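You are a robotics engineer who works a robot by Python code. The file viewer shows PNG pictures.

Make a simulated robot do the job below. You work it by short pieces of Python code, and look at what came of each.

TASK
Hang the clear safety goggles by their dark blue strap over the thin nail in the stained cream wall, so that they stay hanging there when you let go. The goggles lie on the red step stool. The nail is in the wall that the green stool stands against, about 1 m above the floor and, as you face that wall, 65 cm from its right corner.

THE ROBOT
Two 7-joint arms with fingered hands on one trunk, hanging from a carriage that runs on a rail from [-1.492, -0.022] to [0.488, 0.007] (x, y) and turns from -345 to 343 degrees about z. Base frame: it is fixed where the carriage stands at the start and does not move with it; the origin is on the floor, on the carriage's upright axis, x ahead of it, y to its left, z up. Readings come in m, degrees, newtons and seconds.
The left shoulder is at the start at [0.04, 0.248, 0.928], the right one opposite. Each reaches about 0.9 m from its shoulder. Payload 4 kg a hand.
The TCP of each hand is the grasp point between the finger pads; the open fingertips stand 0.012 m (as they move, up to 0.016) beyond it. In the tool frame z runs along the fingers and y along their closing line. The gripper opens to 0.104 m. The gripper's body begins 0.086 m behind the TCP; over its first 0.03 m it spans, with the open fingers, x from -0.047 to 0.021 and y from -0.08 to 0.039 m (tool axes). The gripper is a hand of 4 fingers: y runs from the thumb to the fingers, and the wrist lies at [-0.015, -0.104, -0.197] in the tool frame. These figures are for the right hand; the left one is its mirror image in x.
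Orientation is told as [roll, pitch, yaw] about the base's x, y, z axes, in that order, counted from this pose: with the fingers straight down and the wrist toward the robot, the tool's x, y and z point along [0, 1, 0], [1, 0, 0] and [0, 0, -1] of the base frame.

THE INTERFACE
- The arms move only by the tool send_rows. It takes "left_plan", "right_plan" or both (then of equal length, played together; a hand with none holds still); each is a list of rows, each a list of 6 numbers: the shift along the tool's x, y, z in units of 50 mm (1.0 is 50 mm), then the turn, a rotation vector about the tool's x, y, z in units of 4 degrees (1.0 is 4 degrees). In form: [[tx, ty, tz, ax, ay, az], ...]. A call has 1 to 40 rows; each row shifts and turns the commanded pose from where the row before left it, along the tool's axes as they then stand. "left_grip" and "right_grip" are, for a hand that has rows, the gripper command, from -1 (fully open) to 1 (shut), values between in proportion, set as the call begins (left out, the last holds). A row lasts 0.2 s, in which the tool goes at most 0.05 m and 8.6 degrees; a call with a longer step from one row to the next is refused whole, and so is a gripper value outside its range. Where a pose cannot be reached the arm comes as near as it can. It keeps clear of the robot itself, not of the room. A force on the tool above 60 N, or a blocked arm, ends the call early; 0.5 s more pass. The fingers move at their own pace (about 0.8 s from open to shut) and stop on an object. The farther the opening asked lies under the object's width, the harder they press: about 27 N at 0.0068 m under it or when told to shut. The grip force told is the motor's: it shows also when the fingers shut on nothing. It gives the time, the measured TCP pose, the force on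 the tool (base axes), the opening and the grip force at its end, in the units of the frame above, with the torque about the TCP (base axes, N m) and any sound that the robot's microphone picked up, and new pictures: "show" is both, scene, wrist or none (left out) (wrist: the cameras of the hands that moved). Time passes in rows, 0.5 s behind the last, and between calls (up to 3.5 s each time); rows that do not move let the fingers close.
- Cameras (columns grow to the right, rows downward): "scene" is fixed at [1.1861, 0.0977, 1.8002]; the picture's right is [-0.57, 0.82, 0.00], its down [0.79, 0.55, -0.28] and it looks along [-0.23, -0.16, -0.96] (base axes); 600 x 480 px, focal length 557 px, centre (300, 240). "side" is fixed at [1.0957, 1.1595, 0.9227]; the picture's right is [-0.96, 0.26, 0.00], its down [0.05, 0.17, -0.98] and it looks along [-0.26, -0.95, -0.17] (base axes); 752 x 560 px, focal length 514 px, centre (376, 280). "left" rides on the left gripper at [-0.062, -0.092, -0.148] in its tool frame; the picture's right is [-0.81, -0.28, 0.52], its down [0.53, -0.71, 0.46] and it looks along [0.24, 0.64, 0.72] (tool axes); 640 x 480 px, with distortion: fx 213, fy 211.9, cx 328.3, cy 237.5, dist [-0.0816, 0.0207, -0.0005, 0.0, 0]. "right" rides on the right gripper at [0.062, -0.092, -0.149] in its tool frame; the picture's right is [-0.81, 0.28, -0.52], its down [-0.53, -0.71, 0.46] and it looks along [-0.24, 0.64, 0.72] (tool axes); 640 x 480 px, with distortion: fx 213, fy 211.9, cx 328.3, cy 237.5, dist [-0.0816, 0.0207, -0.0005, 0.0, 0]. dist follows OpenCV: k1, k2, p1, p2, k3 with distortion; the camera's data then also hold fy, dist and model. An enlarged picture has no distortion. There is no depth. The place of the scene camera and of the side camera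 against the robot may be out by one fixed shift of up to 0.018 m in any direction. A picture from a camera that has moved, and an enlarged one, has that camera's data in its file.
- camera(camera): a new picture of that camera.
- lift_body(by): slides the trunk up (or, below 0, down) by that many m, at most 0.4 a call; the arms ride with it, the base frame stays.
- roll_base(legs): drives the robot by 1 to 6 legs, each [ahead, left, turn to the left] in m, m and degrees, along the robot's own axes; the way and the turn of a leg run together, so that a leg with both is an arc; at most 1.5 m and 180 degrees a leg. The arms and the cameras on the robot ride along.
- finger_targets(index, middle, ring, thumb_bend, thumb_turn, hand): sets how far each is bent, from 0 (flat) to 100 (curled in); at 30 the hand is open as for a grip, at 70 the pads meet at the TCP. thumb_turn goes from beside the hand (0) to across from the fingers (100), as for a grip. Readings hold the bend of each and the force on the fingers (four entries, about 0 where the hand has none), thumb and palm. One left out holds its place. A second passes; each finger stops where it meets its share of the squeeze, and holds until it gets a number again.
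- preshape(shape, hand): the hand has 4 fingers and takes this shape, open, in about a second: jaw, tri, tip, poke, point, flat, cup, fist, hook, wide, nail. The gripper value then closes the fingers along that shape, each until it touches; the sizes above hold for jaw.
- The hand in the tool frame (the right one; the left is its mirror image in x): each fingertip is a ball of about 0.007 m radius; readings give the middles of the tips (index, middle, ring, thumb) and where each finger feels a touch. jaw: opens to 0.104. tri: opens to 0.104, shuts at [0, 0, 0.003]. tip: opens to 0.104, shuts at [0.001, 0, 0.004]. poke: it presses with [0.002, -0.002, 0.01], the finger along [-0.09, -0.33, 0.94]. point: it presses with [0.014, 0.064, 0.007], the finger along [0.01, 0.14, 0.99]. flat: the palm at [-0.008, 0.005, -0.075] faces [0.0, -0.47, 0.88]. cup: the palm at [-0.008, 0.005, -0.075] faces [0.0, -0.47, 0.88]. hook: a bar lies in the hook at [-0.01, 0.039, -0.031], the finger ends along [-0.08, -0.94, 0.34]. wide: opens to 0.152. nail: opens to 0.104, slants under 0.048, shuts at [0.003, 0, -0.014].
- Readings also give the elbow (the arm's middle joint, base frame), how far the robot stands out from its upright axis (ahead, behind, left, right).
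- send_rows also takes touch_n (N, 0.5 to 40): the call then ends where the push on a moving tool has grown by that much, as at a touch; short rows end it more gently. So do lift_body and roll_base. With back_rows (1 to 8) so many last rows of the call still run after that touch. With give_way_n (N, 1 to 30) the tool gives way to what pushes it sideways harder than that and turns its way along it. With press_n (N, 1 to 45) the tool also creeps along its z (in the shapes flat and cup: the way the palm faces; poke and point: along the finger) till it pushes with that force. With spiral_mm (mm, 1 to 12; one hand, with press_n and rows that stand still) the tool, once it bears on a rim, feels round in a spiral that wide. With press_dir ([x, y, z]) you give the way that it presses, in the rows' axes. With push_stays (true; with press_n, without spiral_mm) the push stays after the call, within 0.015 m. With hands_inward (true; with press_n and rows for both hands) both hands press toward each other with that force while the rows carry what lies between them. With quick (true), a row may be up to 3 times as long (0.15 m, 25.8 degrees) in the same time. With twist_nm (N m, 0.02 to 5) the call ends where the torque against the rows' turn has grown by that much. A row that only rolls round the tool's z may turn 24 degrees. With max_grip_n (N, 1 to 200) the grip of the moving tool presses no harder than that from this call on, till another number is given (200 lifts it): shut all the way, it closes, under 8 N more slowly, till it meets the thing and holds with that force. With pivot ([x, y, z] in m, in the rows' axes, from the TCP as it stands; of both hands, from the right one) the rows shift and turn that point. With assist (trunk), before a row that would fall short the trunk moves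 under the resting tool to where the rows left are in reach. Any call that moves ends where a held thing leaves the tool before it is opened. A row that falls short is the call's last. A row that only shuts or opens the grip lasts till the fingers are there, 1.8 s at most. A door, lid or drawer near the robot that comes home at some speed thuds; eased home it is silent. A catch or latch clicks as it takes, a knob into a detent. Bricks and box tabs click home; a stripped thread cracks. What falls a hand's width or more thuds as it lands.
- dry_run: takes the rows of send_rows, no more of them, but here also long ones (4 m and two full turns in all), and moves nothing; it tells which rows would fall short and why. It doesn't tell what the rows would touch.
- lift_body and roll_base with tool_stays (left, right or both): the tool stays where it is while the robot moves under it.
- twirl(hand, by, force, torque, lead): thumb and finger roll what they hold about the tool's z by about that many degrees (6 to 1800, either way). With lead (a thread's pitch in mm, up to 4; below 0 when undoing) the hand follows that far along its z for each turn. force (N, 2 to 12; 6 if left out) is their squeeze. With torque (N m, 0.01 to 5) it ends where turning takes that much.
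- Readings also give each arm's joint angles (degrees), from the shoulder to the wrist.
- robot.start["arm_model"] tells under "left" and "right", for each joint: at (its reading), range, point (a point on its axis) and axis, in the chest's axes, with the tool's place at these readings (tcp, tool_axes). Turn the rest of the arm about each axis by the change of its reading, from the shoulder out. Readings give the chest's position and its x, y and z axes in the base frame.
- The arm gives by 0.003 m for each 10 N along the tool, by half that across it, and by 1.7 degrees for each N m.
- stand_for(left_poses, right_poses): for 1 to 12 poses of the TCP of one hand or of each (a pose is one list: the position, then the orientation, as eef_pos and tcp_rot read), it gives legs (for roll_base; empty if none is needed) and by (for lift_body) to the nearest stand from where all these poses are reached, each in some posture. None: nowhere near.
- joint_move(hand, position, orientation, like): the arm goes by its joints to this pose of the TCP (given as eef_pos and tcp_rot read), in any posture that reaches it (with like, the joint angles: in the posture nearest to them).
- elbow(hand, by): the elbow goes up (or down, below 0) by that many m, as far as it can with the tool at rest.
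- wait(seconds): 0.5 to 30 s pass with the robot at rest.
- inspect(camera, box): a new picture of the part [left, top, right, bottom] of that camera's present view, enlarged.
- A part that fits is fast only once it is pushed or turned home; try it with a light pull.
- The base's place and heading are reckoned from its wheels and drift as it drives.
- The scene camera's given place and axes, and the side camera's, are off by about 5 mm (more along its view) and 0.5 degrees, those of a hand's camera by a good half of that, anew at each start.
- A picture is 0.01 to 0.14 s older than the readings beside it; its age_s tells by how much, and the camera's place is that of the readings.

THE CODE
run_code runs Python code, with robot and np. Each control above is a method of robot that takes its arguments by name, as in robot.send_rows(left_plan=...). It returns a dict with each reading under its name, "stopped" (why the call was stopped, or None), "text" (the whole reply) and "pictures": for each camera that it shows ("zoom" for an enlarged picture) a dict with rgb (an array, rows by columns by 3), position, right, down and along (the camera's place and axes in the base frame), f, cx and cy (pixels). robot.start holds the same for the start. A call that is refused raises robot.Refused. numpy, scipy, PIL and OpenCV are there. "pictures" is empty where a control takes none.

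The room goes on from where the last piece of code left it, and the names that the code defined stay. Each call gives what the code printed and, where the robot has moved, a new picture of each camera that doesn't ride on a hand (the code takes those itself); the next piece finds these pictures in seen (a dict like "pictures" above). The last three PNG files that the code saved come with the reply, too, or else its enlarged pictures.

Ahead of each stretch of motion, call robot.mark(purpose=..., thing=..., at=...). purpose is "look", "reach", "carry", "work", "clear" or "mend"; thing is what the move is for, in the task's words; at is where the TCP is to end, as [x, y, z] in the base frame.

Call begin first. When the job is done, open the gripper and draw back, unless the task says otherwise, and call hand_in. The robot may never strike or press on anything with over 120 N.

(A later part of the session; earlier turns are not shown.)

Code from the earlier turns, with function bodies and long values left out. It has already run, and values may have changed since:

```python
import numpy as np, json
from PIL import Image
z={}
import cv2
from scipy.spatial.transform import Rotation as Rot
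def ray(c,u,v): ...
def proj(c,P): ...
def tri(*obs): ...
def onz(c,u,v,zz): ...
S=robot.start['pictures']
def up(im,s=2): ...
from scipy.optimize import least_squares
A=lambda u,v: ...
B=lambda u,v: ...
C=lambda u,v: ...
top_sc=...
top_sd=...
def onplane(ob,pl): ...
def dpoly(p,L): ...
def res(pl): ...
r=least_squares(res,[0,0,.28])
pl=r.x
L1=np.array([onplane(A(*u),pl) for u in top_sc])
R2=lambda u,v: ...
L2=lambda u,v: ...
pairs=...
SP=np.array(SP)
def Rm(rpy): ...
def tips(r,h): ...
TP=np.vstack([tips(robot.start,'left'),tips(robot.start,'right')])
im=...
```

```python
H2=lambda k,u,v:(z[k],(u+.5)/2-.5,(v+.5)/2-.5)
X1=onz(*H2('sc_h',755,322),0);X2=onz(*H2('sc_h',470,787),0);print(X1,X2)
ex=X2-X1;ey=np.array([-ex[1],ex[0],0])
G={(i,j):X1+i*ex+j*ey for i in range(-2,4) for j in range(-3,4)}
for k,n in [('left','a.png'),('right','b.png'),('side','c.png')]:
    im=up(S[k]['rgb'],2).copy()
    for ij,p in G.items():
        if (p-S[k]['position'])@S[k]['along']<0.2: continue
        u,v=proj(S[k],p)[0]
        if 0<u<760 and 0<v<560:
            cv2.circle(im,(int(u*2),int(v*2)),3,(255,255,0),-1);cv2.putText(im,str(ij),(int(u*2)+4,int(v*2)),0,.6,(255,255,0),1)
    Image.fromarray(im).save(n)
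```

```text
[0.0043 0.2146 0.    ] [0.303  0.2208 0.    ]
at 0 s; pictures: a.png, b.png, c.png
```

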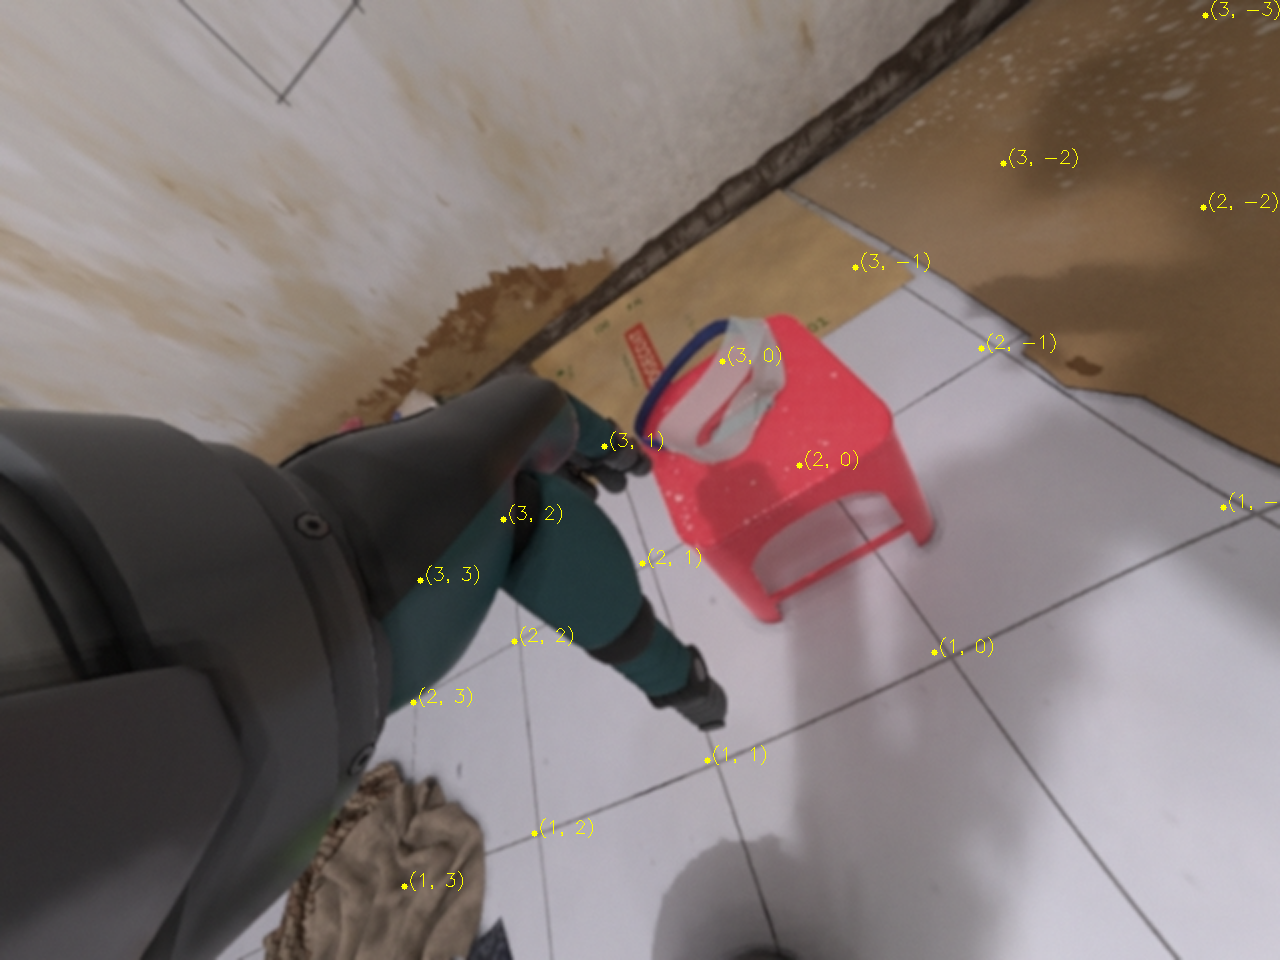

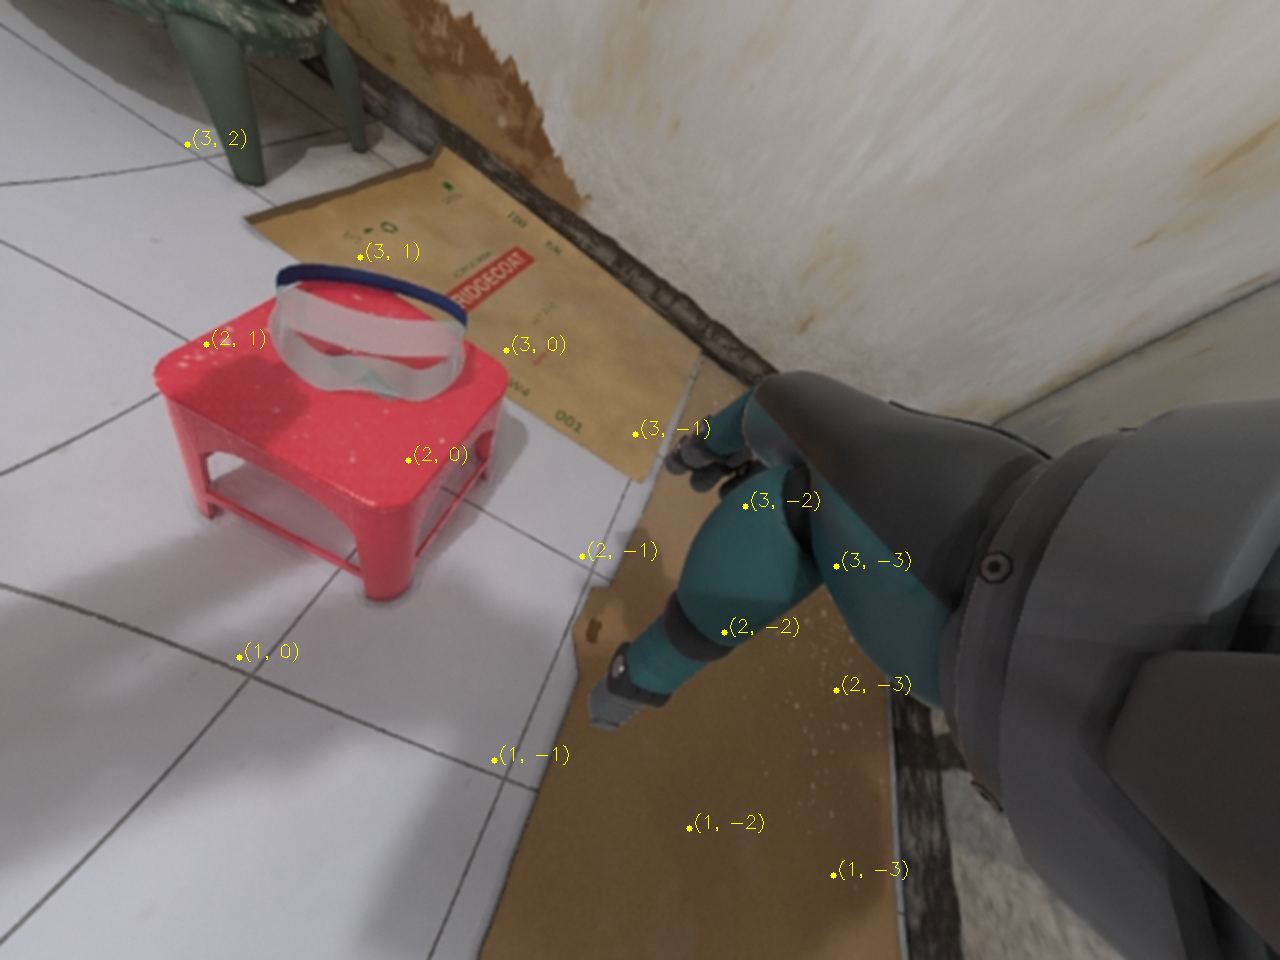

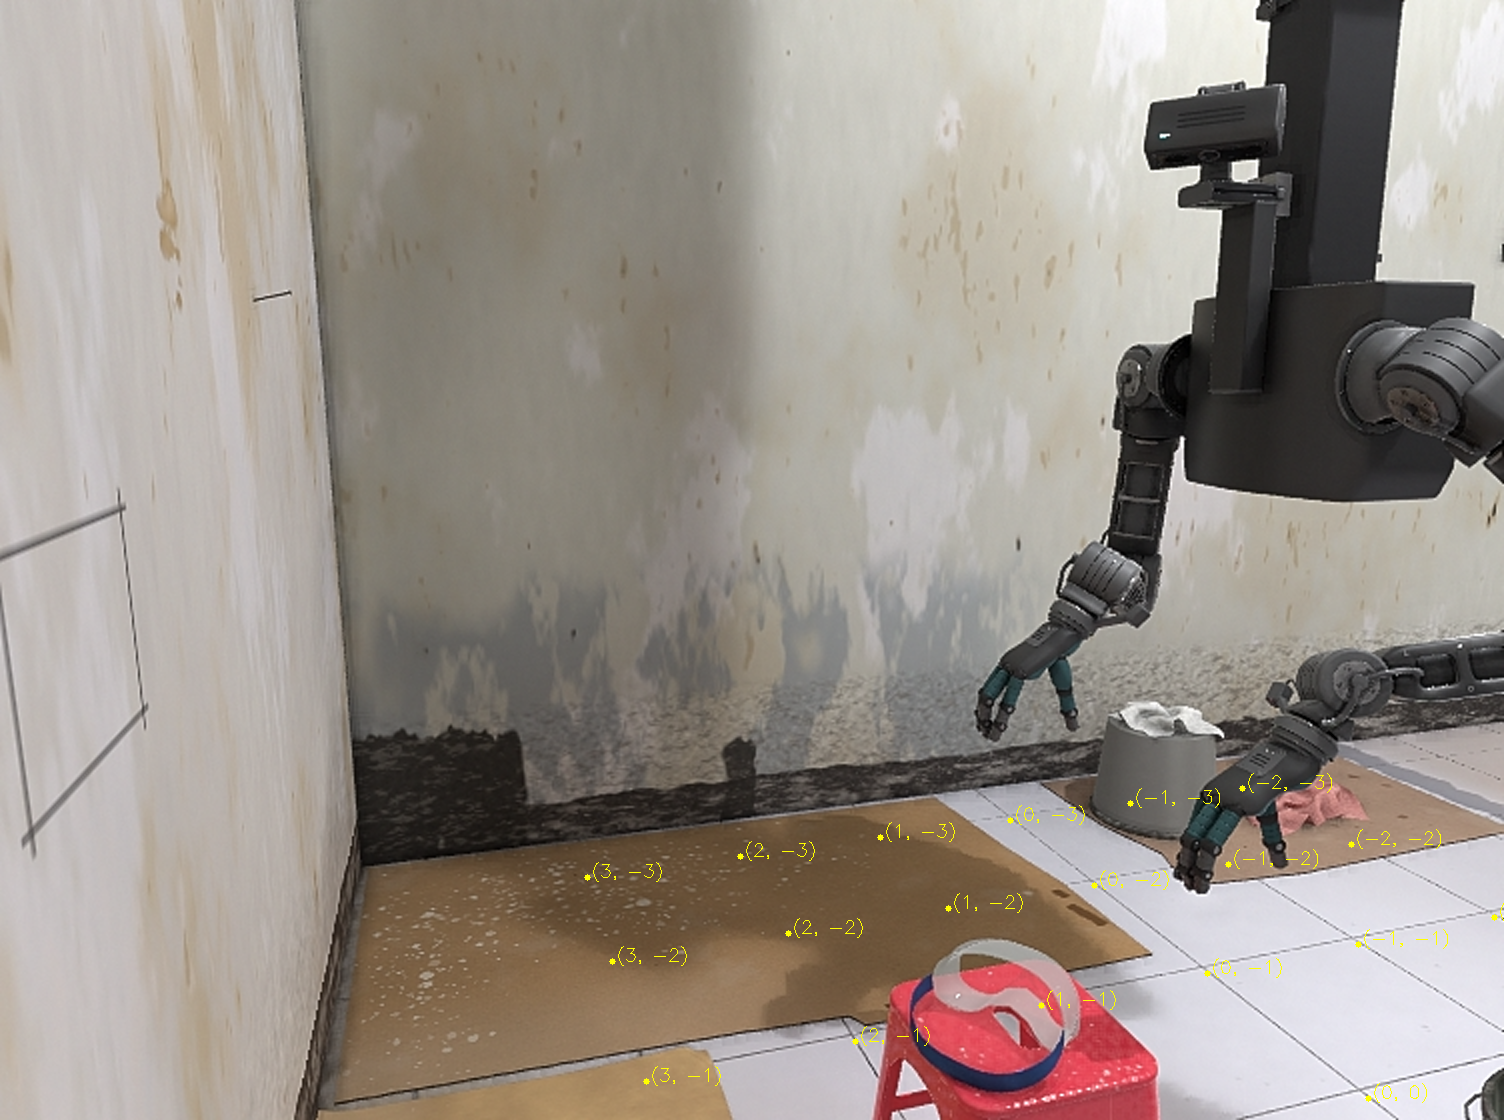

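```python
F2=lambda k,u,v:(S[k],(u+.5)/2,(v+.5)/2)
obs=[] # (camname, (pic,u,v), pointid, sigma_px)
for ij,uv in {(1,0):(953,656),(1,1):(718,763),(1,2):(538,834),(1,-1):(1256,513),(2,-1):(996,351),(2,2):(519,643)}.items(): obs.append(('left',F2('left',*uv),('t',)+ij,.8))
for ij,uv in {(1,0):(252,675),(1,-1):(503,779),(2,-1):(592,573),(3,2):(203,156)}.items(): obs.append(('right',F2('right',*uv),('t',)+ij,.8))
for ij,uv in {(0,-3):(237,703),(0,-2):(560,957)}.items(): obs.append(('side',H2('sd_h',*uv),('t',)+ij,1.5))
for ij,uv in {(0,-1):(1203,967),(-1,-1):(1351,939),(0,0):(1360,1094)}.items(): obs.append(('side',F2('side',*uv),('t',)+ij,1.))
for ij,uv in {(0,0):(755,322),(1,0):(470,787)}.items(): obs.append(('scene',H2('sc_h',*uv),('t',)+ij,1.))
for ij,uv in {(2,1):(513.5,324),(1,1):(555.5,250),(2,-1):(356.5,226),(1,-1):(402,159)}.items(): obs.append(('scene',(S['scene'],*uv),('t',)+ij,1.5))
sd={0:(551,385),1:(893,452),2:(880,464),3:(690,519),4:(823,522),5:(1061,643),6:(1092,719),7:(967,593),8:(1004,553),9:(1137,882),10:(1111,921)}
P0={}
for i,(a,b) in enumerate(pairs):
    obs+=[('right',R2(*a),('s',i),1.),('left',L2(*b),('s',i),1.)];P0[('s',i)]=SP[i]
    if i in sd: obs.append(('side',H2('sd_s',*sd[i]),('s',i),1.5))
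for i,uv in {3:(1303,884),2:(1001,985),7:(484,344),4:(179,386)}.items(): obs.append(('side',H2('sd_h',*uv),('f',i),3.))
for i,uv in {0:(916,750),1:(955,777),2:(998,799),4:(187,391),5:(145,369),6:(109,342)}.items(): obs.append(('scene',H2('sc_h',*uv),('f',i),3.))
for nm,oa,ob in [('nb',(z['sc_n'],226,308),(z['sd_n'],312,271)),('nh',(z['sc_n'],324,155),(z['sd_n'],423,248)),('At',A(129,490),B(163,240)),('Ab',A(106,493),B(176,316)),('Bt',A(921,506),B(870,542)),('nose',A(510,119),B(678,222)),('nosein',A(476,350),B(586,411))]:
    obs+=[('scene',oa,('p',nm),1.5),('side',ob,('p',nm),1.5)];P0[('p',nm)]=tri(oa,ob)[0]
obs.append(('right',C(563,592),('p','nose'),2))
cams=['scene','side','left','right'];keys=list(P0)
def corr(c,x):
    d=dict(c);Rr=Rot.from_rotvec(x[3:6]).as_matrix()
    d['position']=np.array(c['position'])+x[:3]
    for a in ('right','down','along'): d[a]=Rr@np.array(c[a])
    return d
def unpack(x):
    cx={n:x[6*i:6*i+6].copy() for i,n in enumerate(cams)}
    sh=x[24:27];t=x[27:31];P={k:x[31+3*i:34+3*i] for i,k in enumerate(keys)}
    for n in ('scene','side'): cx[n][:3]+=sh
    return cx,sh,t,P
def resid(x):
    cx,sh,t,P=unpack(x);r=[]
    for n,(c,u,v),pid,s in obs:
        if pid[0]=='t':
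            e=t[2]*np.array([np.cos(t[3]),np.sin(t[3]),0]);p=np.array([t[0],t[1],0])+pid[1]*e+pid[2]*np.array([-e[1],e[0],0])
        elif pid[0]=='f': p=TP[pid[1]]
        else: p=P[pid]
        r+=list((proj(corr(c,cx[n]),p)[0]-[u,v])/s)
    for i,n in enumerate(cams):
        k=1 if i<2 else .55
        r+=list(x[6*i:6*i+3]/(.004*k))+list(x[6*i+3:6*i+6]/np.radians(.4*k))
    r+=list(sh/.01)
    return np.array(r)
x0=np.concatenate([np.zeros(27),[X1[0],X1[1],.3,0.02]]+[P0[k] for k in keys])
sol=least_squares(resid,x0,loss='soft_l1',x_scale=1e-2)
CX,sh,t,P=unpack(sol.x)
print('rms',np.sqrt(np.mean(sol.fun**2)),np.abs(sol.fun).max())
for n in cams: print(n,CX[n][:3],np.degrees(CX[n][3:]))
print(sh,t)
for k in keys: print(k,P[k])
```

```text
rms 0.49319272644452594 2.059545743800489
scene [-0.0035 -0.0023  0.0089] [-0.5867  0.0791 -0.3272]
side [-0.0058 -0.0037  0.0069] [ 0.1486 -0.1235 -0.2614]
left [-0.0003 -0.0004  0.0017] [-0.332  -0.0825 -0.0225]
right [0.0009 0.0016 0.0007] [0.2216 0.0444 0.0585]
[-0.0043 -0.0028  0.0074] [-0.0068  0.2016  0.2996  0.0108]
('s', 0) [0.5222 0.1603 0.2344]
('s', 1) [0.4597 0.2062 0.2345]
('s', 2) [0.4649 0.2093 0.2342]
('s', 3) [0.518  0.2167 0.2345]
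('s', 4) [0.4898 0.2258 0.2346]
('s', 5) [0.4639 0.2792 0.2347]
('s', 6) [0.4728 0.3037 0.2348]
('s', 7) [0.4732 0.2576 0.2345]
('s', 8) [0.4574 0.2472 0.2346]
('s', 9) [0.4943 0.3514 0.2348]
('s', 10) [0.5064 0.3604 0.235 ]
('s', 11) [0.6157 0.3237 0.2368]
('s', 12) [0.5595 0.1889 0.235 ]
('p', 'nb') [ 1.3188 -0.1846  1.0179]
('p', 'nh') [ 1.2781 -0.1852  1.0274]
('p', 'At') [0.6228 0.2088 0.2801]
('p', 'Ab') [0.6185 0.2069 0.2608]
('p', 'Bt') [0.5385 0.3382 0.2814]
('p', 'nose') [0.5164 0.2333 0.2812]
('p', 'nosein') [0.5494 0.2533 0.2563]
at 0 s; pictures: none, as the robot has not moved
```

```python
def cc(n,ob): return (corr(ob[0],CX[n]),ob[1],ob[2])
Ac=lambda u,v:cc('scene',A(u,v));Bc=lambda u,v:cc('side',B(u,v));Cc=lambda u,v:cc('right',C(u,v));Lc=lambda u,v:cc('left',L2(u,v))
def res(pl):
    La=np.array([onplane(Ac(*u),pl) for u in top_sc]);Lb=np.array([onplane(Bc(*u),pl) for u in top_sd])
    return [dpoly(p,La) for p in Lb]+[np.linalg.norm(La[0]-Lb[0]),np.linalg.norm(La[-1]-Lb[-1])]
r=least_squares(res,[0,0,.28]);print(r.x,np.round(r.fun,4))
pl=r.x
ST=np.array([onplane(Ac(*u),pl) for u in top_sc]);print(ST)
nrm=np.array([-pl[0],-pl[1],1.]);nrm/=np.linalg.norm(nrm);print(nrm,np.degrees(np.arccos(nrm[2])))
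SB=ST-0.0195*nrm
for k,n,cam in [('right0','a.png','right'),('left0','b.png','left'),('sd_s','c.png','side')]:
    im=up(z[k]['rgb'],2).copy()
    for u,v in proj(corr(z[k],CX[cam]),np.vstack([ST,SB])): cv2.circle(im,(int(u*2),int(v*2)),3,(255,255,0),-1)
    Image.fromarray(im).save(n)
```

```text
[-0.2928 -0.1776  0.266 ] [0.0011 0.001  0.0033 0.0004 0.0014 0.0025 0.0018 0.0007 0.0008 0.0018 0.0014 0.0004 0.0001 0.0015 0.002  0.0011 0.0004 0.001  0.0014 0.0017]
[[0.6233 0.2087 0.2812]
 [0.6351 0.2144 0.2767]
 [0.6481 0.2235 0.2713]
 [0.6567 0.2324 0.2672]
 [0.6619 0.248  0.2629]
 [0.6638 0.2636 0.2596]
 [0.663  0.2797 0.257 ]
 [0.658  0.2976 0.2553]
 [0.6464 0.3181 0.255 ]
 [0.6326 0.337  0.2557]
 [0.6181 0.3506 0.2575]
 [0.6062 0.3565 0.26  ]
 [0.5926 0.3607 0.2632]
 [0.5765 0.3621 0.2677]
 [0.5616 0.3576 0.2728]
 [0.5487 0.3484 0.2782]
 [0.5392 0.3379 0.2829]]
[0.277  0.168  0.9461] 18.903477628723383
at 0 s; pictures: a.png, b.png, c.png
```

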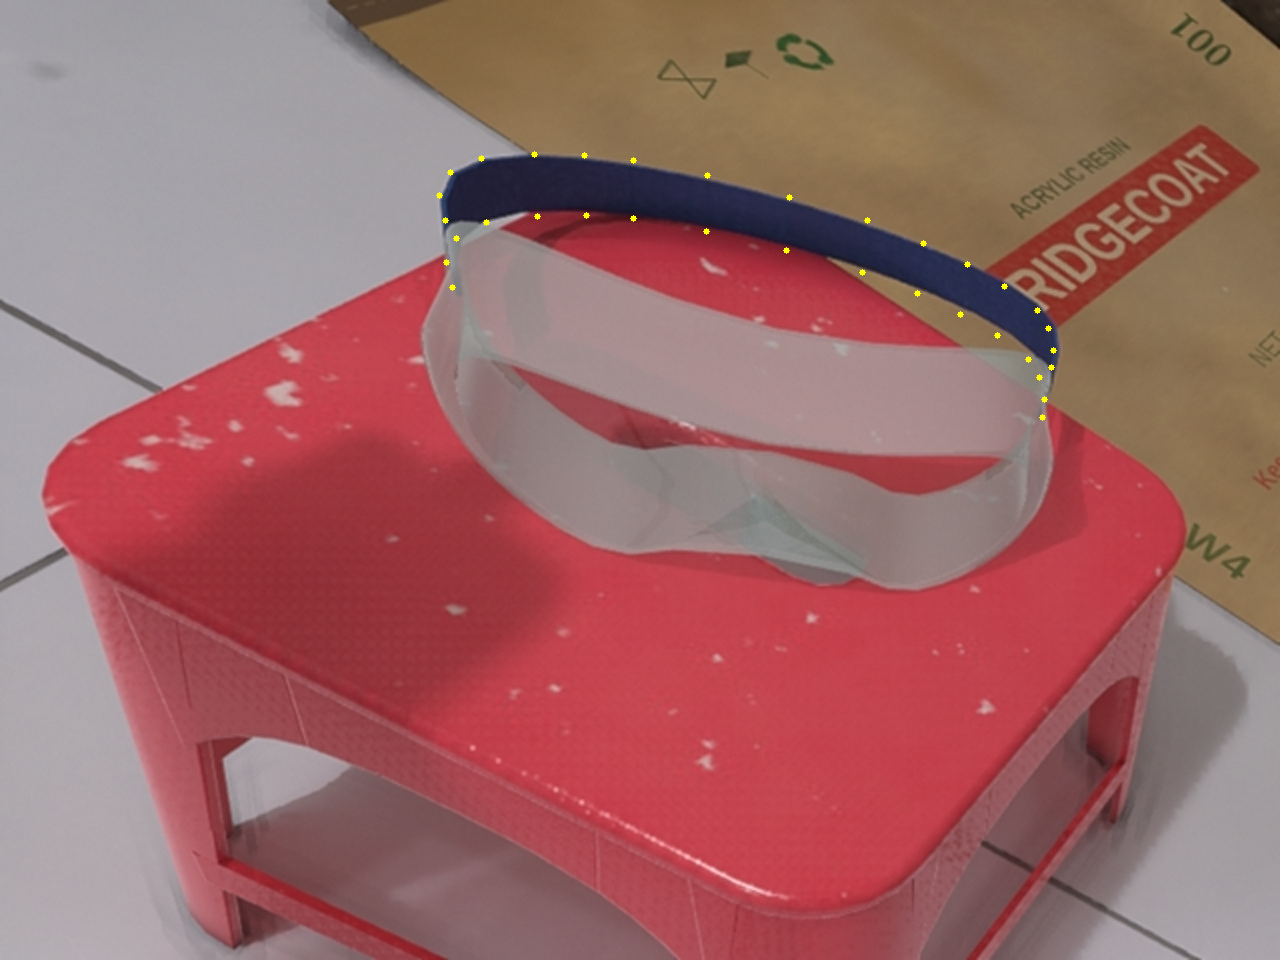

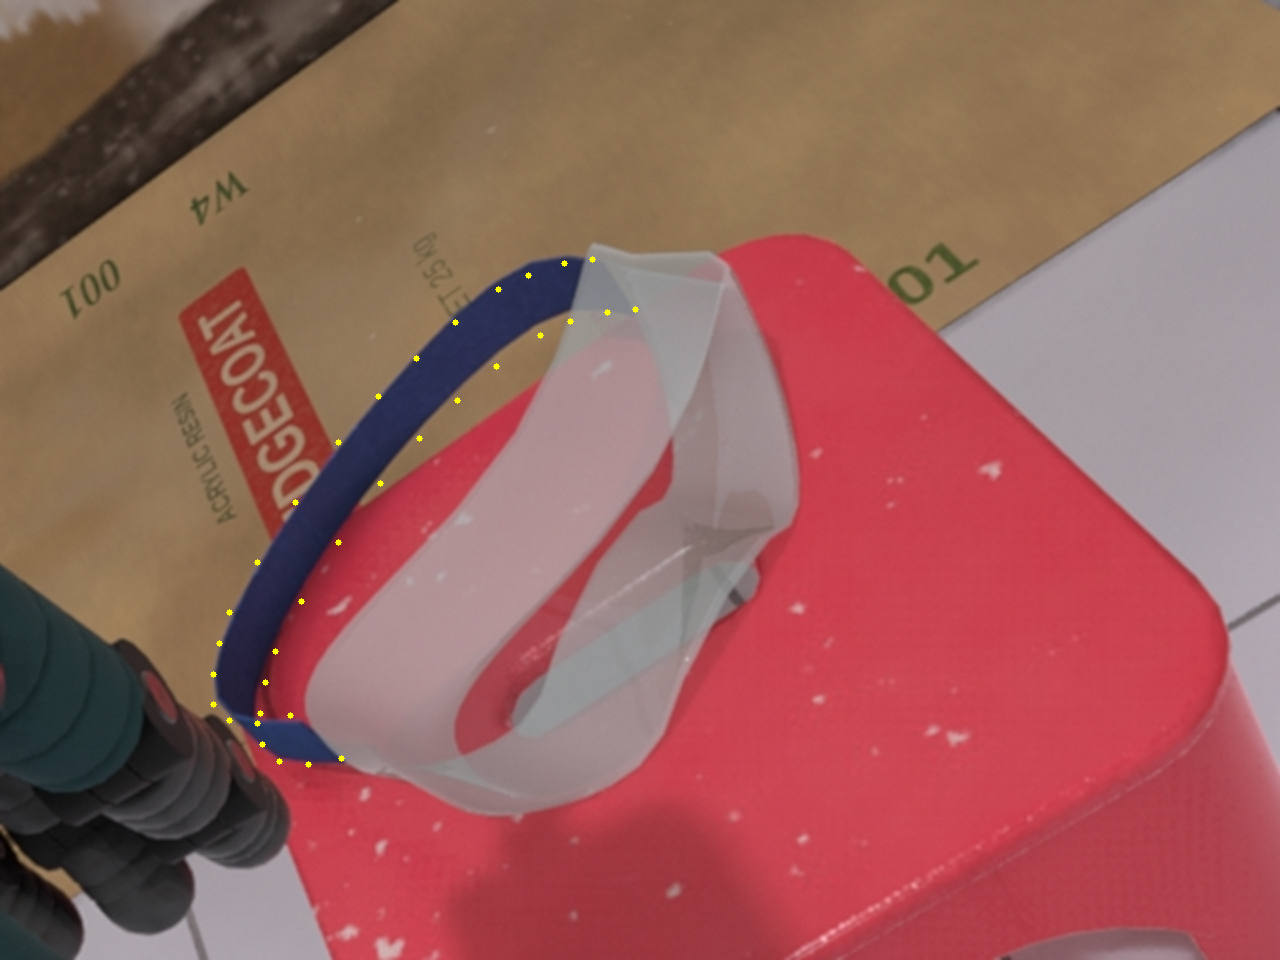

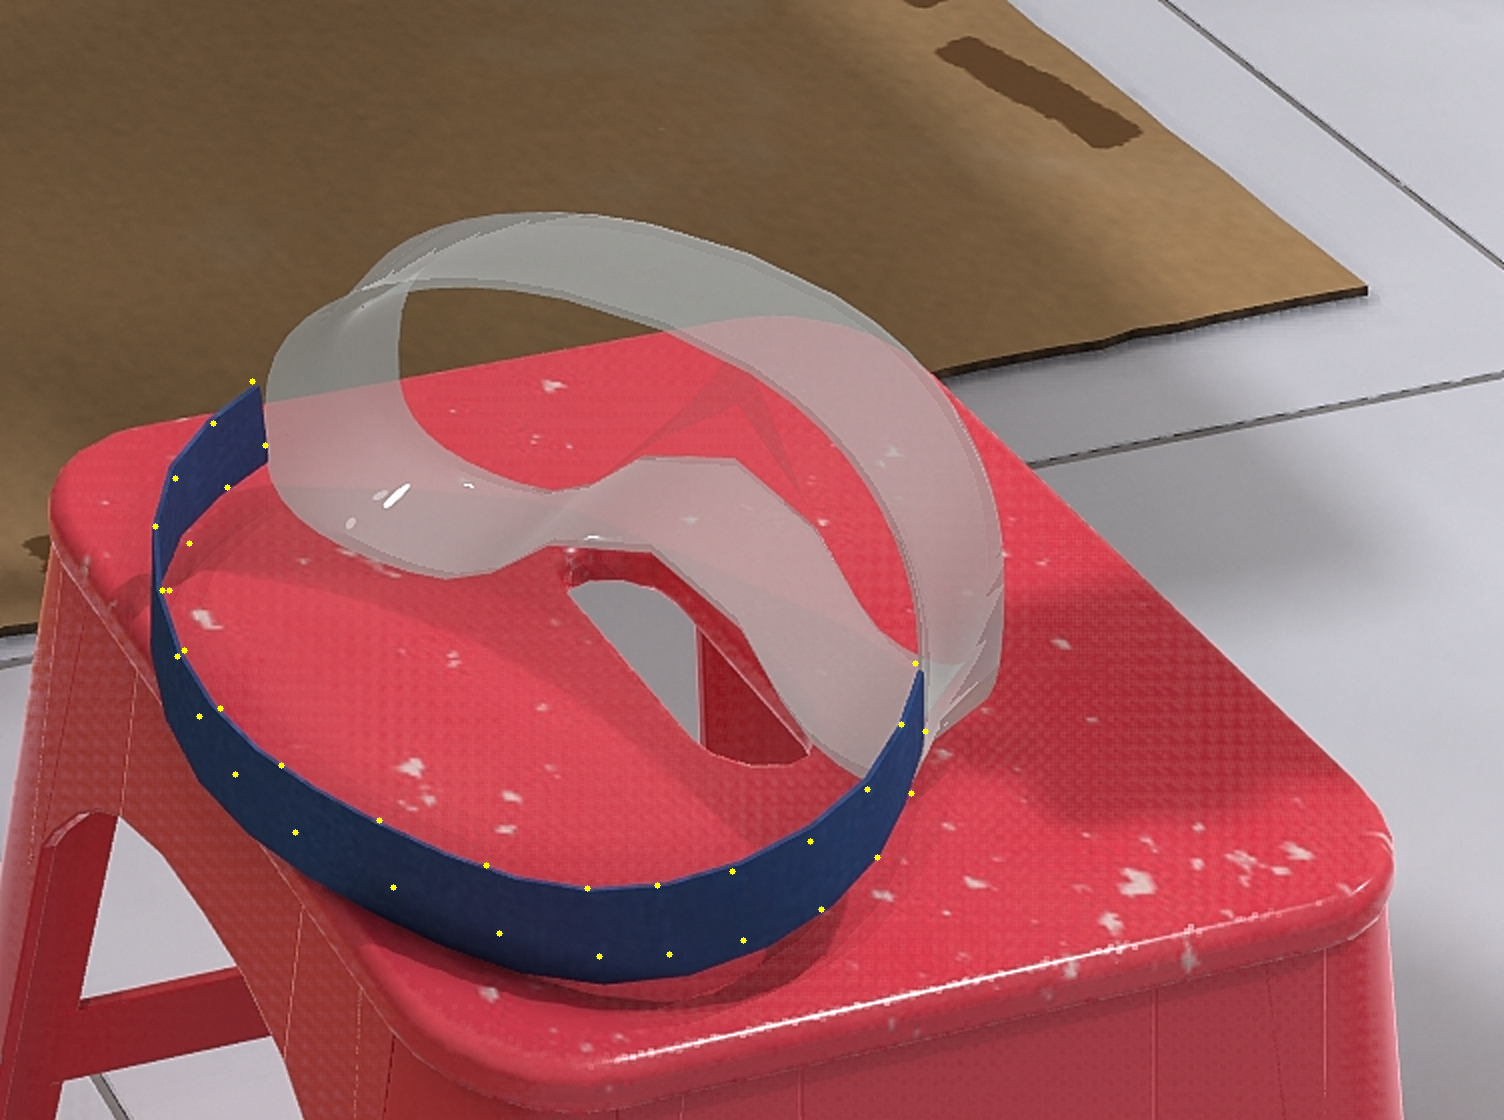

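```python
O=(P[('p','At')]+P[('p','Bt')])/2;O[2]=0.2347
uu=P[('p','Bt')]-P[('p','At')];uu[2]=0;uu/=np.linalg.norm(uu);bb=np.array([uu[1],-uu[0],0]);zz=np.array([0,0,1.])
Gm=np.array([bb,uu,zz]).T
print(O,bb,np.degrees(np.arctan2(bb[1],bb[0])))
loc=lambda p:(np.atleast_2d(p)-O)@Gm
def curve3(sc_pts,others,zr=(0.225,0.34)):
    out=[]
    for u in sc_pts:
        best=None
        for h in np.arange(*zr,0.0005):
            p=onz(*Ac(*u),h);e=[]
            for fn,pts in others:
                c=fn(0,0)[0];L=np.array([fn(*q)[1:] for q in pts]);dist=np.linalg.norm(p-c['position'])
                q=proj(c,p)[0];best_=1e9
                for a,b in zip(L[:-1],L[1:]):
                    t=np.clip((q-a)@(b-a)/((b-a)@(b-a)),0,1);best_=min(best_,np.linalg.norm(a+t*(b-a)-q))
                e.append(best_/c['f']*dist)
            s=np.sum(np.square(e))
            if best is None or s<best[0]: best=(s,p,e)
        out.append(best[1]);print(loc(best[1])[0],np.round(best[2],4))
    return np.array(out)
print('front top')
FT=curve3([(130,268),(200,205),(300,145),(400,100),(500,83),(560,82),(680,105),(780,155),(860,215),(903,270)],
 [(Bc,[(270,140),(310,95),(380,63),(480,55),(580,68),(690,100),(790,155),(870,225),(930,320),(957,420),(955,530)]),(Cc,[(150,375),(260,410),(400,465),(550,508),(700,530),(850,535),(950,533)])],(0.28,0.34))
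print('back top')
BT=curve3([(180,400),(250,348),(330,310),(450,285),(560,275),(660,288),(760,322),(830,362),(890,420)],
 [(Bc,[(283,133),(340,128),(420,130),(500,142),(600,178),(690,228),(770,290),(830,365),(862,440),(872,520)]),(Cc,[(185,190),(300,245),(450,310),(600,352),(750,370),(900,372),(980,380)])],(0.28,0.34))
print('strap bottom')
SBt=curve3([(106,493),(90,560),(85,645),(98,725),(135,790),(190,850),(260,895),(350,928),(450,945),(560,947),(660,935),(740,905),(800,862),(850,805),(885,745),(902,670),(898,590),(880,512)],
 [(Bc,[(176,316),(140,340),(100,385),(65,445),(53,520),(68,595),(103,660),(160,717),(240,775),(330,825),(430,860),(530,875),(620,866),(710,838),(780,792),(830,735),(862,665),(874,625)]),(Cc,[(118,290),(115,235),(160,185),(220,168),(340,168),(480,187),(620,222),(760,268),(880,320),(960,372),(1000,430)])],(0.225,0.275))
print('strap top');print(loc(ST))
print('front bottom')
FB=curve3([(135,280),(250,225),(370,175),(460,157),(560,180),(600,215),(700,255),(800,290)],
 [(Bc,[(318,240),(345,292),(410,335),(480,350),(530,342),(570,316),(675,318),(760,395),(825,495),(870,530)]),(Cc,[(130,510),(220,600),(320,668),(380,680),(480,675),(600,682),(700,705),(760,730),(820,732),(920,685),(965,620)])],(0.225,0.28))
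print(loc(P[('p','nose')]),loc(P[('p','nosein')]))
```

```text
[0.5807 0.2735 0.2347] [0.8377 0.5461 0.    ] 33.099819629593696
front top
[-0.0449 -0.0752  0.0473] [0.0031 0.0137]
[-0.054  -0.0645  0.0613] [0.0019 0.0026]
[-0.0646 -0.0462  0.0683] [0.0018 0.0023]
[-0.0734 -0.0268  0.0708] [0.001  0.0004]
[-0.0771 -0.0074  0.0718] [0.0005 0.0002]
[-0.0775  0.0044  0.0718] [0.0004 0.0003]
[-0.0735  0.0277  0.0713] [0.0007 0.0003]
[-0.0646  0.0475  0.0683] [0.0003 0.0002]
[-0.0547  0.0644  0.0618] [0.0013 0.0067]
[-0.0454  0.0742  0.0558] [0.0026 0.0237]
back top
[-0.0138 -0.0708  0.0623] [0.013  0.0035]
[-0.0227 -0.0585  0.0693] [0.0022 0.0017]
[-0.0299 -0.0434  0.0723] [0.002  0.0016]
[-0.0352 -0.0202  0.0733] [0.0009 0.0008]
[-0.0378  0.0014  0.0728] [0.0005 0.0006]
[-0.0359  0.021   0.0718] [0.     0.0003]
[-0.0295  0.0398  0.0718] [0.0011 0.0001]
[-0.0223  0.0535  0.0698] [0.0015 0.0002]
[-0.0122  0.066   0.0648] [0.0003 0.0095]
strap bottom
[-0.0027 -0.0783  0.0323] [0.0066 0.007 ]
[ 0.0092 -0.0804  0.0253] [0.0025 0.0033]
[ 0.0244 -0.0799  0.0163] [0.0004 0.0005]
[ 0.039  -0.0764  0.0093] [0.0001 0.0001]
[ 0.0514 -0.0689  0.0063] [0.0003 0.0001]
[ 0.0626 -0.0577  0.0028] [0.0006 0.0002]
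[ 0.0708 -0.0435 -0.0002] [0.0009 0.0003]
[ 0.0768 -0.0257 -0.0012] [0.0013 0.0007]
[ 0.0797 -0.0059 -0.0017] [0.0011 0.0007]
[ 0.0797  0.0157 -0.0012] [0.0008 0.0008]
[0.0771 0.0353 0.0003] [0.0016 0.0016]
[0.0712 0.0507 0.0028] [0.0018 0.0019]
[0.0629 0.0622 0.0058] [0.0018 0.0022]
[0.052  0.0716 0.0098] [0.0011 0.0015]
[0.0405 0.0781 0.0138] [0.0018 0.0024]
[0.0261 0.0812 0.0178] [0.0018 0.0046]
[0.0113 0.0796 0.0238] [0.0006 0.001 ]
[-0.0041  0.0765  0.0258] [0.0005 0.0005]
strap top
[[ 0.0003 -0.0775  0.0465]
 [ 0.0134 -0.0792  0.042 ]
 [ 0.0292 -0.0787  0.0366]
 [ 0.0413 -0.0759  0.0325]
 [ 0.0542 -0.0657  0.0282]
 [ 0.0642 -0.0537  0.0249]
 [ 0.0723 -0.0397  0.0223]
 [ 0.078  -0.022   0.0206]
 [ 0.0794  0.0015  0.0203]
 [ 0.0782  0.0248  0.021 ]
 [ 0.0735  0.0441  0.0228]
 [ 0.0667  0.0556  0.0253]
 [ 0.0576  0.0665  0.0285]
 [ 0.0449  0.0765  0.033 ]
 [ 0.0299  0.0808  0.0381]
 [ 0.0142  0.0802  0.0435]
 [ 0.0005  0.0766  0.0482]]
front bottom
[-0.0516 -0.0661  0.0163] [0.0013 0.0014]
[-0.0677 -0.0385  0.0028] [0.0011 0.0011]
[-0.0746 -0.0176  0.0168] [0.0004 0.0005]
[-0.0771 -0.0009  0.0223] [0.0004 0.0008]
[-0.0754  0.0216  0.0138] [0.0002 0.0001]
[-0.071   0.0323  0.0043] [0.0018 0.    ]
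[-0.0627  0.0516  0.0053] [0.0012 0.0001]
[-0.0516  0.0664  0.0193] [0.0126 0.0029]
[[-0.0758  0.0014  0.0465]] [[-0.0372  0.0002  0.0216]]
at 0 s; pictures: none, as the robot has not moved
```

```python
from scipy.spatial.transform import Slerp
from scipy.interpolate import CubicSpline, PchipInterpolator
R0=np.array([[0,1,0],[1,0,0],[0,0,-1.]]).T
def rpy(Rt): return Rot.from_matrix(Rt@R0.T).as_euler('xyz',degrees=True)
def to_rows(p,Rt,poses):
    rows=[]
    for q,Q in poses:
        rows.append([float(v) for v in list(Rt.T@(q-p)/0.05)+list(np.degrees(Rot.from_matrix(Rt.T@Q).as_rotvec())/4)])
        p,Rt=q,Q
    return rows
def ease(n,a=0.25):
    t=(np.arange(n)+.5)/n;v=np.minimum(1,np.minimum(t,1-t)/a);v=np.sin(v*np.pi/2);return np.cumsum(v)/v.sum()
def bez(pts,s):
    pts=[np.array(p,float) for p in pts]
    while len(pts)>1: pts=[a*(1-s)+b*s for a,b in zip(pts[:-1],pts[1:])]
    return pts[0]
def path(pts,Ra,Rb,n,r0=0,r1=1):
    # bezier, arc-length parametrised, eased; rotation between fractions r0..r1
    ss=np.linspace(0,1,400);Q=np.array([bez(pts,s) for s in ss]);L=np.r_[0,np.cumsum(np.linalg.norm(np.diff(Q,axis=0),axis=1))]
    L=L/L[-1] if L[-1]>1e-9 else ss
    sl=Slerp([0,1],Rot.from_matrix([Ra,Rb]));out=[]
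    for e in ease(n):
        f=np.clip((e-r0)/(r1-r0),0,1)
        out.append((bez(pts,np.interp(e,L,ss)),sl(float(f)).as_matrix()))
    return out
def mx(rows):
    a=np.array(rows);return len(a),np.linalg.norm(a[:,:3],axis=1).max()*.05,np.linalg.norm(a[:,3:],axis=1).max()*4
def rep(r,h='left'):
    for k in ['stopped','time_s',h+'_eef_pos',h+'_tcp_rot',h+'_wrist_force',h+'_ft_torque',h+'_gripper_width',h+'_gripper_force',h+'_bend',h+'_finger forces',h+'_fingertips',h+'_joint angles',h+'_elbow','robot x, y, heading','chest position']:
        if k in r: print(k,r[k])
    for l in r['text'].split('\n'):
        if 'sound' in l or 'touch' in l or 'short' in l: print('>>',l)
cp=np.array(robot.start['left_eef_pos']);cR=Rm([0,0,0])
Gp=O+Gm@np.array([-0.0575,-0.008,0.069]);GR=Rm([0,0,33.1]);print(Gp)
pre=Gp+[0,0,0.055]
p1=path([cp,[0.47,0.26,0.425],pre+[0,0,0.045],pre],cR,GR,9,0,.85)
rows1=to_rows(cp,cR,p1);print(mx(rows1))
rows2=to_rows(pre,GR,path([pre,Gp],GR,GR,5))
print(robot.dry_run(left_plan=rows1+rows2)['text'])
HR=Rm([0,-90,0.6]);print(HR)
Hp=np.array([1.319-0.072,-0.185-0.008,1.021-0.137])
print(robot.stand_for(left_poses=[list(Hp)+[0,-90,0.6],list(Hp+[-0.12,0,0.03])+[0,-90,0.6],list(Hp+[0,0,0.03])+[0,-90,0.6]])['text'])
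```

```text
[0.5369 0.2354 0.3037]
(9, np.float64(0.033294603505062415), np.float64(5.250903201679572))
every row is in reach
left fingertips at the last pose, as now bent (base frame): [[0.589, 0.261, 0.301], [0.581, 0.276, 0.3], [0.572, 0.291, 0.304], [0.488, 0.202, 0.302]]
[[-0.0105  0.      0.9999]
 [ 0.9999  0.      0.0105]
 [ 0.      1.     -0.    ]]
legs: [[0.3705, 0.0054, 0.0], [0.0, 0.0, -60.0]]
by: 0.0
at 0 s; pictures: scene, side
```

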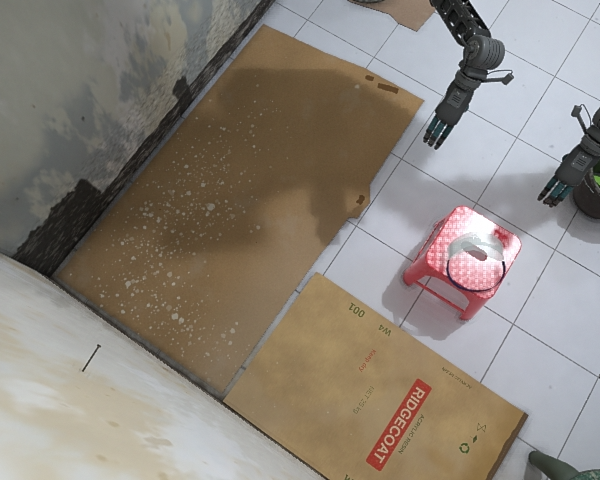

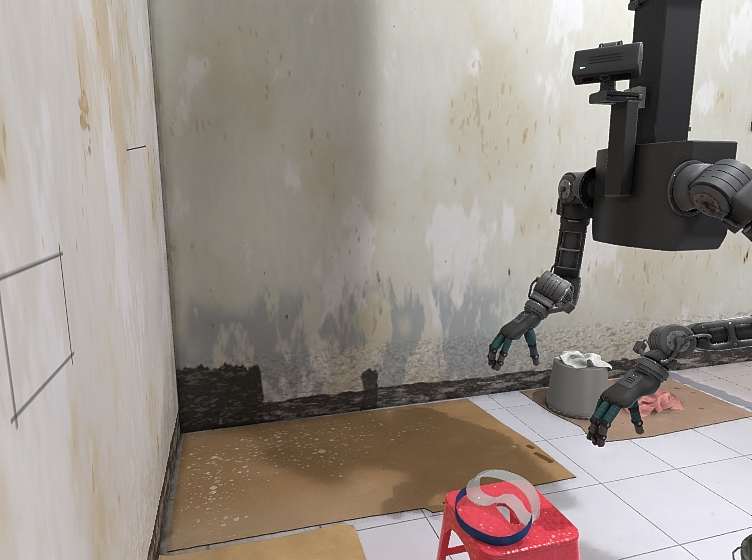

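```python
def Rz(d): return Rot.from_euler('z',d,degrees=True).as_matrix()
base=np.array([0.47,0.0065,0]);hd=-33
toR=lambda p,Q:(Rz(-hd)@(p-base),Rz(-hd)@Q)
cpos,cRot=toR(Hp+[-0.19,0,0.025],HR);print(cpos,rpy(cRot))
p3=path([Gp,Gp+[0,0,0.2],cpos+[0.0,0,-0.25],cpos],GR,cRot,24,0.1,1)
rows3=to_rows(Gp,GR,p3);print(mx(rows3))
h1,_=toR(Hp+[0,0,0.025],HR);h2,_=toR(Hp,HR)
rows4=to_rows(cpos,cRot,[(h1,cRot),(h2,cRot)])
r=robot.dry_run(left_plan=rows1[:0]+to_rows(cp,cR,p1[2::3]+[(Gp,GR)]+p3+[(h1,cRot),(h2,cRot)]));print(r['text'])
AM=robot.start['arm_model']['left']
def fk(q):
    Rt=np.eye(3);t=np.zeros(3);pts=[]
    for i in range(7):
        p=Rt@np.array(AM['point'][i])+t;a=Rt@np.array(AM['axis'][i]);pts.append(p)
        Ri=Rot.from_rotvec(a/np.linalg.norm(a)*np.radians(q[i]-AM['at'][i])).as_matrix()
        Rt=Ri@Rt;t=Ri@(t-p)+p
    return Rt@np.array(AM['tcp'])+t,Rt@np.array(AM['tool_axes']).T,pts
lo,hi=np.array(AM['range']).T
def ik(p,Q,q0):
    def f(q):
        a,Bq,_=fk(q);return np.r_[(a+[0,0,.928]-p)*100,Rot.from_matrix(Bq@Q.T).as_rotvec()*20,(q-q0)*0.002]
    s=least_squares(f,np.clip(q0,lo+1,hi-1),bounds=(lo,hi));return s.x,np.linalg.norm(s.fun[:6])
q=np.array(AM['at'])
for i,(p,Q) in enumerate(p1+[(Gp,GR)]+p3+[(h1,cRot),(h2,cRot)]):
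    q,e=ik(p,Q,q)
    if i%3==0 or i>33: print(i,np.round(q),round(e,3),fk(q)[2][3]+[0,0,.928])
```

```text
solution.py:74: UserWarning: Gimbal lock detected. Setting third angle to zero since it is not possible to uniquely determine all angles.
[0.601  0.1524 0.909 ] [ 33.6 -90.    0. ]
(24, np.float64(0.03135324366627936), np.float64(5.086195946238959))
every row is in reach
left fingertips at the last pose, as now bent (base frame): [[0.766, 0.252, 0.942], [0.758, 0.266, 0.943], [0.745, 0.278, 0.944], [0.762, 0.256, 0.825]]
0 [-35.  37.  -4. 123.   8. -48.  32.] 0.0 [-0.0863  0.4405  0.6971]
3 [-15.  21. -11. 113.  -5. -63.  40.] 0.0 [-0.012   0.3614  0.6268]
6 [  2.   8. -15.  92. -21. -68.  53.] 0.0 [0.0813 0.2843 0.6067]
9 [  8.   5. -16.  70. -26. -54.  61.] 0.0 [0.1148 0.267  0.6113]
12 [  7.   6. -16.  78. -24. -60.  58.] 0.0 [0.1065 0.2712 0.6098]
15 [  3.   6. -18.  93. -32. -66.  59.] 0.0 [0.0865 0.2725 0.6063]
18 [  2.   6. -24. 103. -47. -69.  62.] 0.0 [0.0813 0.2687 0.6053]
21 [  5.   6. -29. 107. -61. -71.  65.] 0.0 [0.0963 0.2647 0.6074]
24 [ 11.   6. -34. 108. -73. -72.  66.] 0.0 [0.1246 0.2638 0.6136]
27 [ 17.   7. -38. 108. -83. -71.  67.] 0.0 [0.1601 0.2686 0.6257]
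30 [ 24.   9. -40. 107. -90. -69.  68.] 0.0 [0.1949 0.2799 0.643 ]
33 [ 27.  10. -40. 107. -92. -67.  69.] 0.0 [0.2094 0.2866 0.6522]
34 [ 44.  14. -33.  77. -89. -58.  91.] 0.001 [0.2812 0.3111 0.718 ]
35 [ 43.  14. -35.  75. -91. -59.  94.] 0.0 [0.2765 0.3115 0.7128]
at 0 s; pictures: scene, side
```

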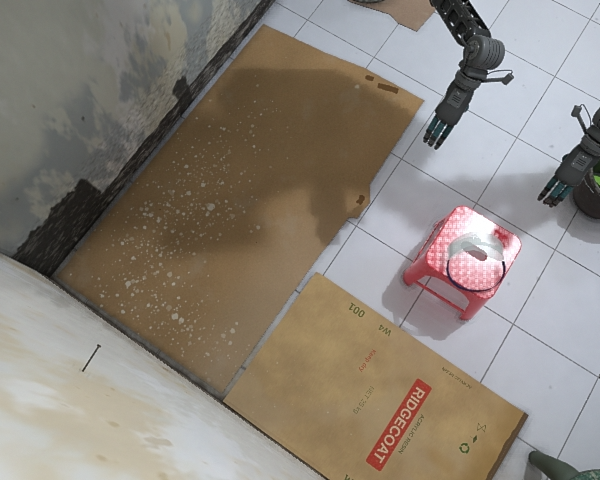

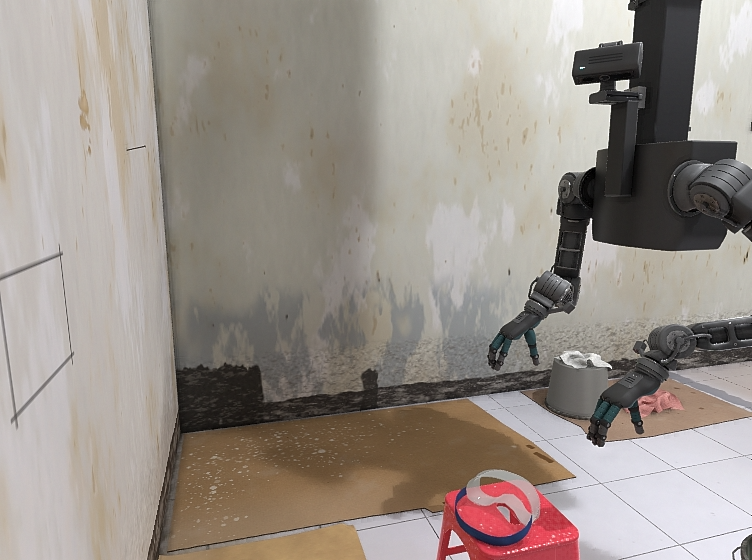

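```python
import warnings;warnings.filterwarnings('ignore')
robot.mark(purpose='reach',thing='clear safety goggles',at=[float(v) for v in Gp])
r=robot.send_rows(left_plan=rows1,left_grip=-0.5,show='wrist');rep(r)
cp,cR=p1[-1]
def hcorr(c,r=None):
    # left hand camera correction, carried in the camera's own axes
    M0=np.array([S['left'][a] for a in ('right','down','along')]).T
    M=np.array([c[a] for a in ('right','down','along')]).T;T=M@M0.T
    return corr(c,np.r_[T@CX['left'][:3],T@CX['left'][3:]])
MODEL=np.vstack([ST,SBt[2:],FT[1:-1],BT[1:-1],FB[:-1]])
def over(c,pts,n,s=2,col=(255,255,0),extra=None):
    im=up(c['rgb'],s).copy()
    for u,v in proj(c,pts): cv2.circle(im,(int(u*s),int(v*s)),2,col,-1)
    if extra is not None:
        for u,v in proj(c,extra): cv2.circle(im,(int(u*s),int(v*s)),3,(0,255,0),-1)
    Image.fromarray(im).save(n)
c=robot.inspect(camera='left',box=[220,140,520,365])['pictures']['zoom']
over(hcorr(c),MODEL,'a.png',extra=tips(r,'left'))
c=robot.inspect(camera='side',box=[430,420,590,540])['pictures']['zoom']
over(corr(c,CX['side']),MODEL,'b.png',extra=tips(r,'left'))
print(loc(tips(r,'left')))
```

```text
stopped None
time_s 2.5
left_eef_pos [0.5376, 0.2357, 0.3597]
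left_tcp_rot [0.0, 0.0, 33.0]
left_wrist_force [-0.5, -0.4, 0.4]
left_ft_torque [0.02, 0.0, -0.04]
left_gripper_width 0.0788
left_gripper_force 0.0
left_bend [40.0, 40.0, 40.0, 40.0, 99.0]
left_finger forces [0.0, 0.1, 0.0, 0.0, 0.0, 0.1]
left_fingertips [[-0.0058, 0.0455, 0.004], [0.0114, 0.0465, 0.0034], [0.0269, 0.0475, 0.0001], [0.0004, -0.0468, 0.0029]]
left_joint angles [8.7, 13.6, -24.5, 82.2, -16.7, -65.3, 63.4]
left_elbow [0.1181, 0.3136, 0.617]
robot x, y, heading [0.0015, -0.0004, 0.0]
chest position [0.0004, 0.0014, 0.9277]
[[-0.0112 -0.014   0.121 ]
 [-0.0102  0.0032  0.1216]
 [-0.0092  0.0187  0.1249]
 [-0.1035 -0.0076  0.1221]]
at 2 s; pictures: scene, side, a.png, b.png
```

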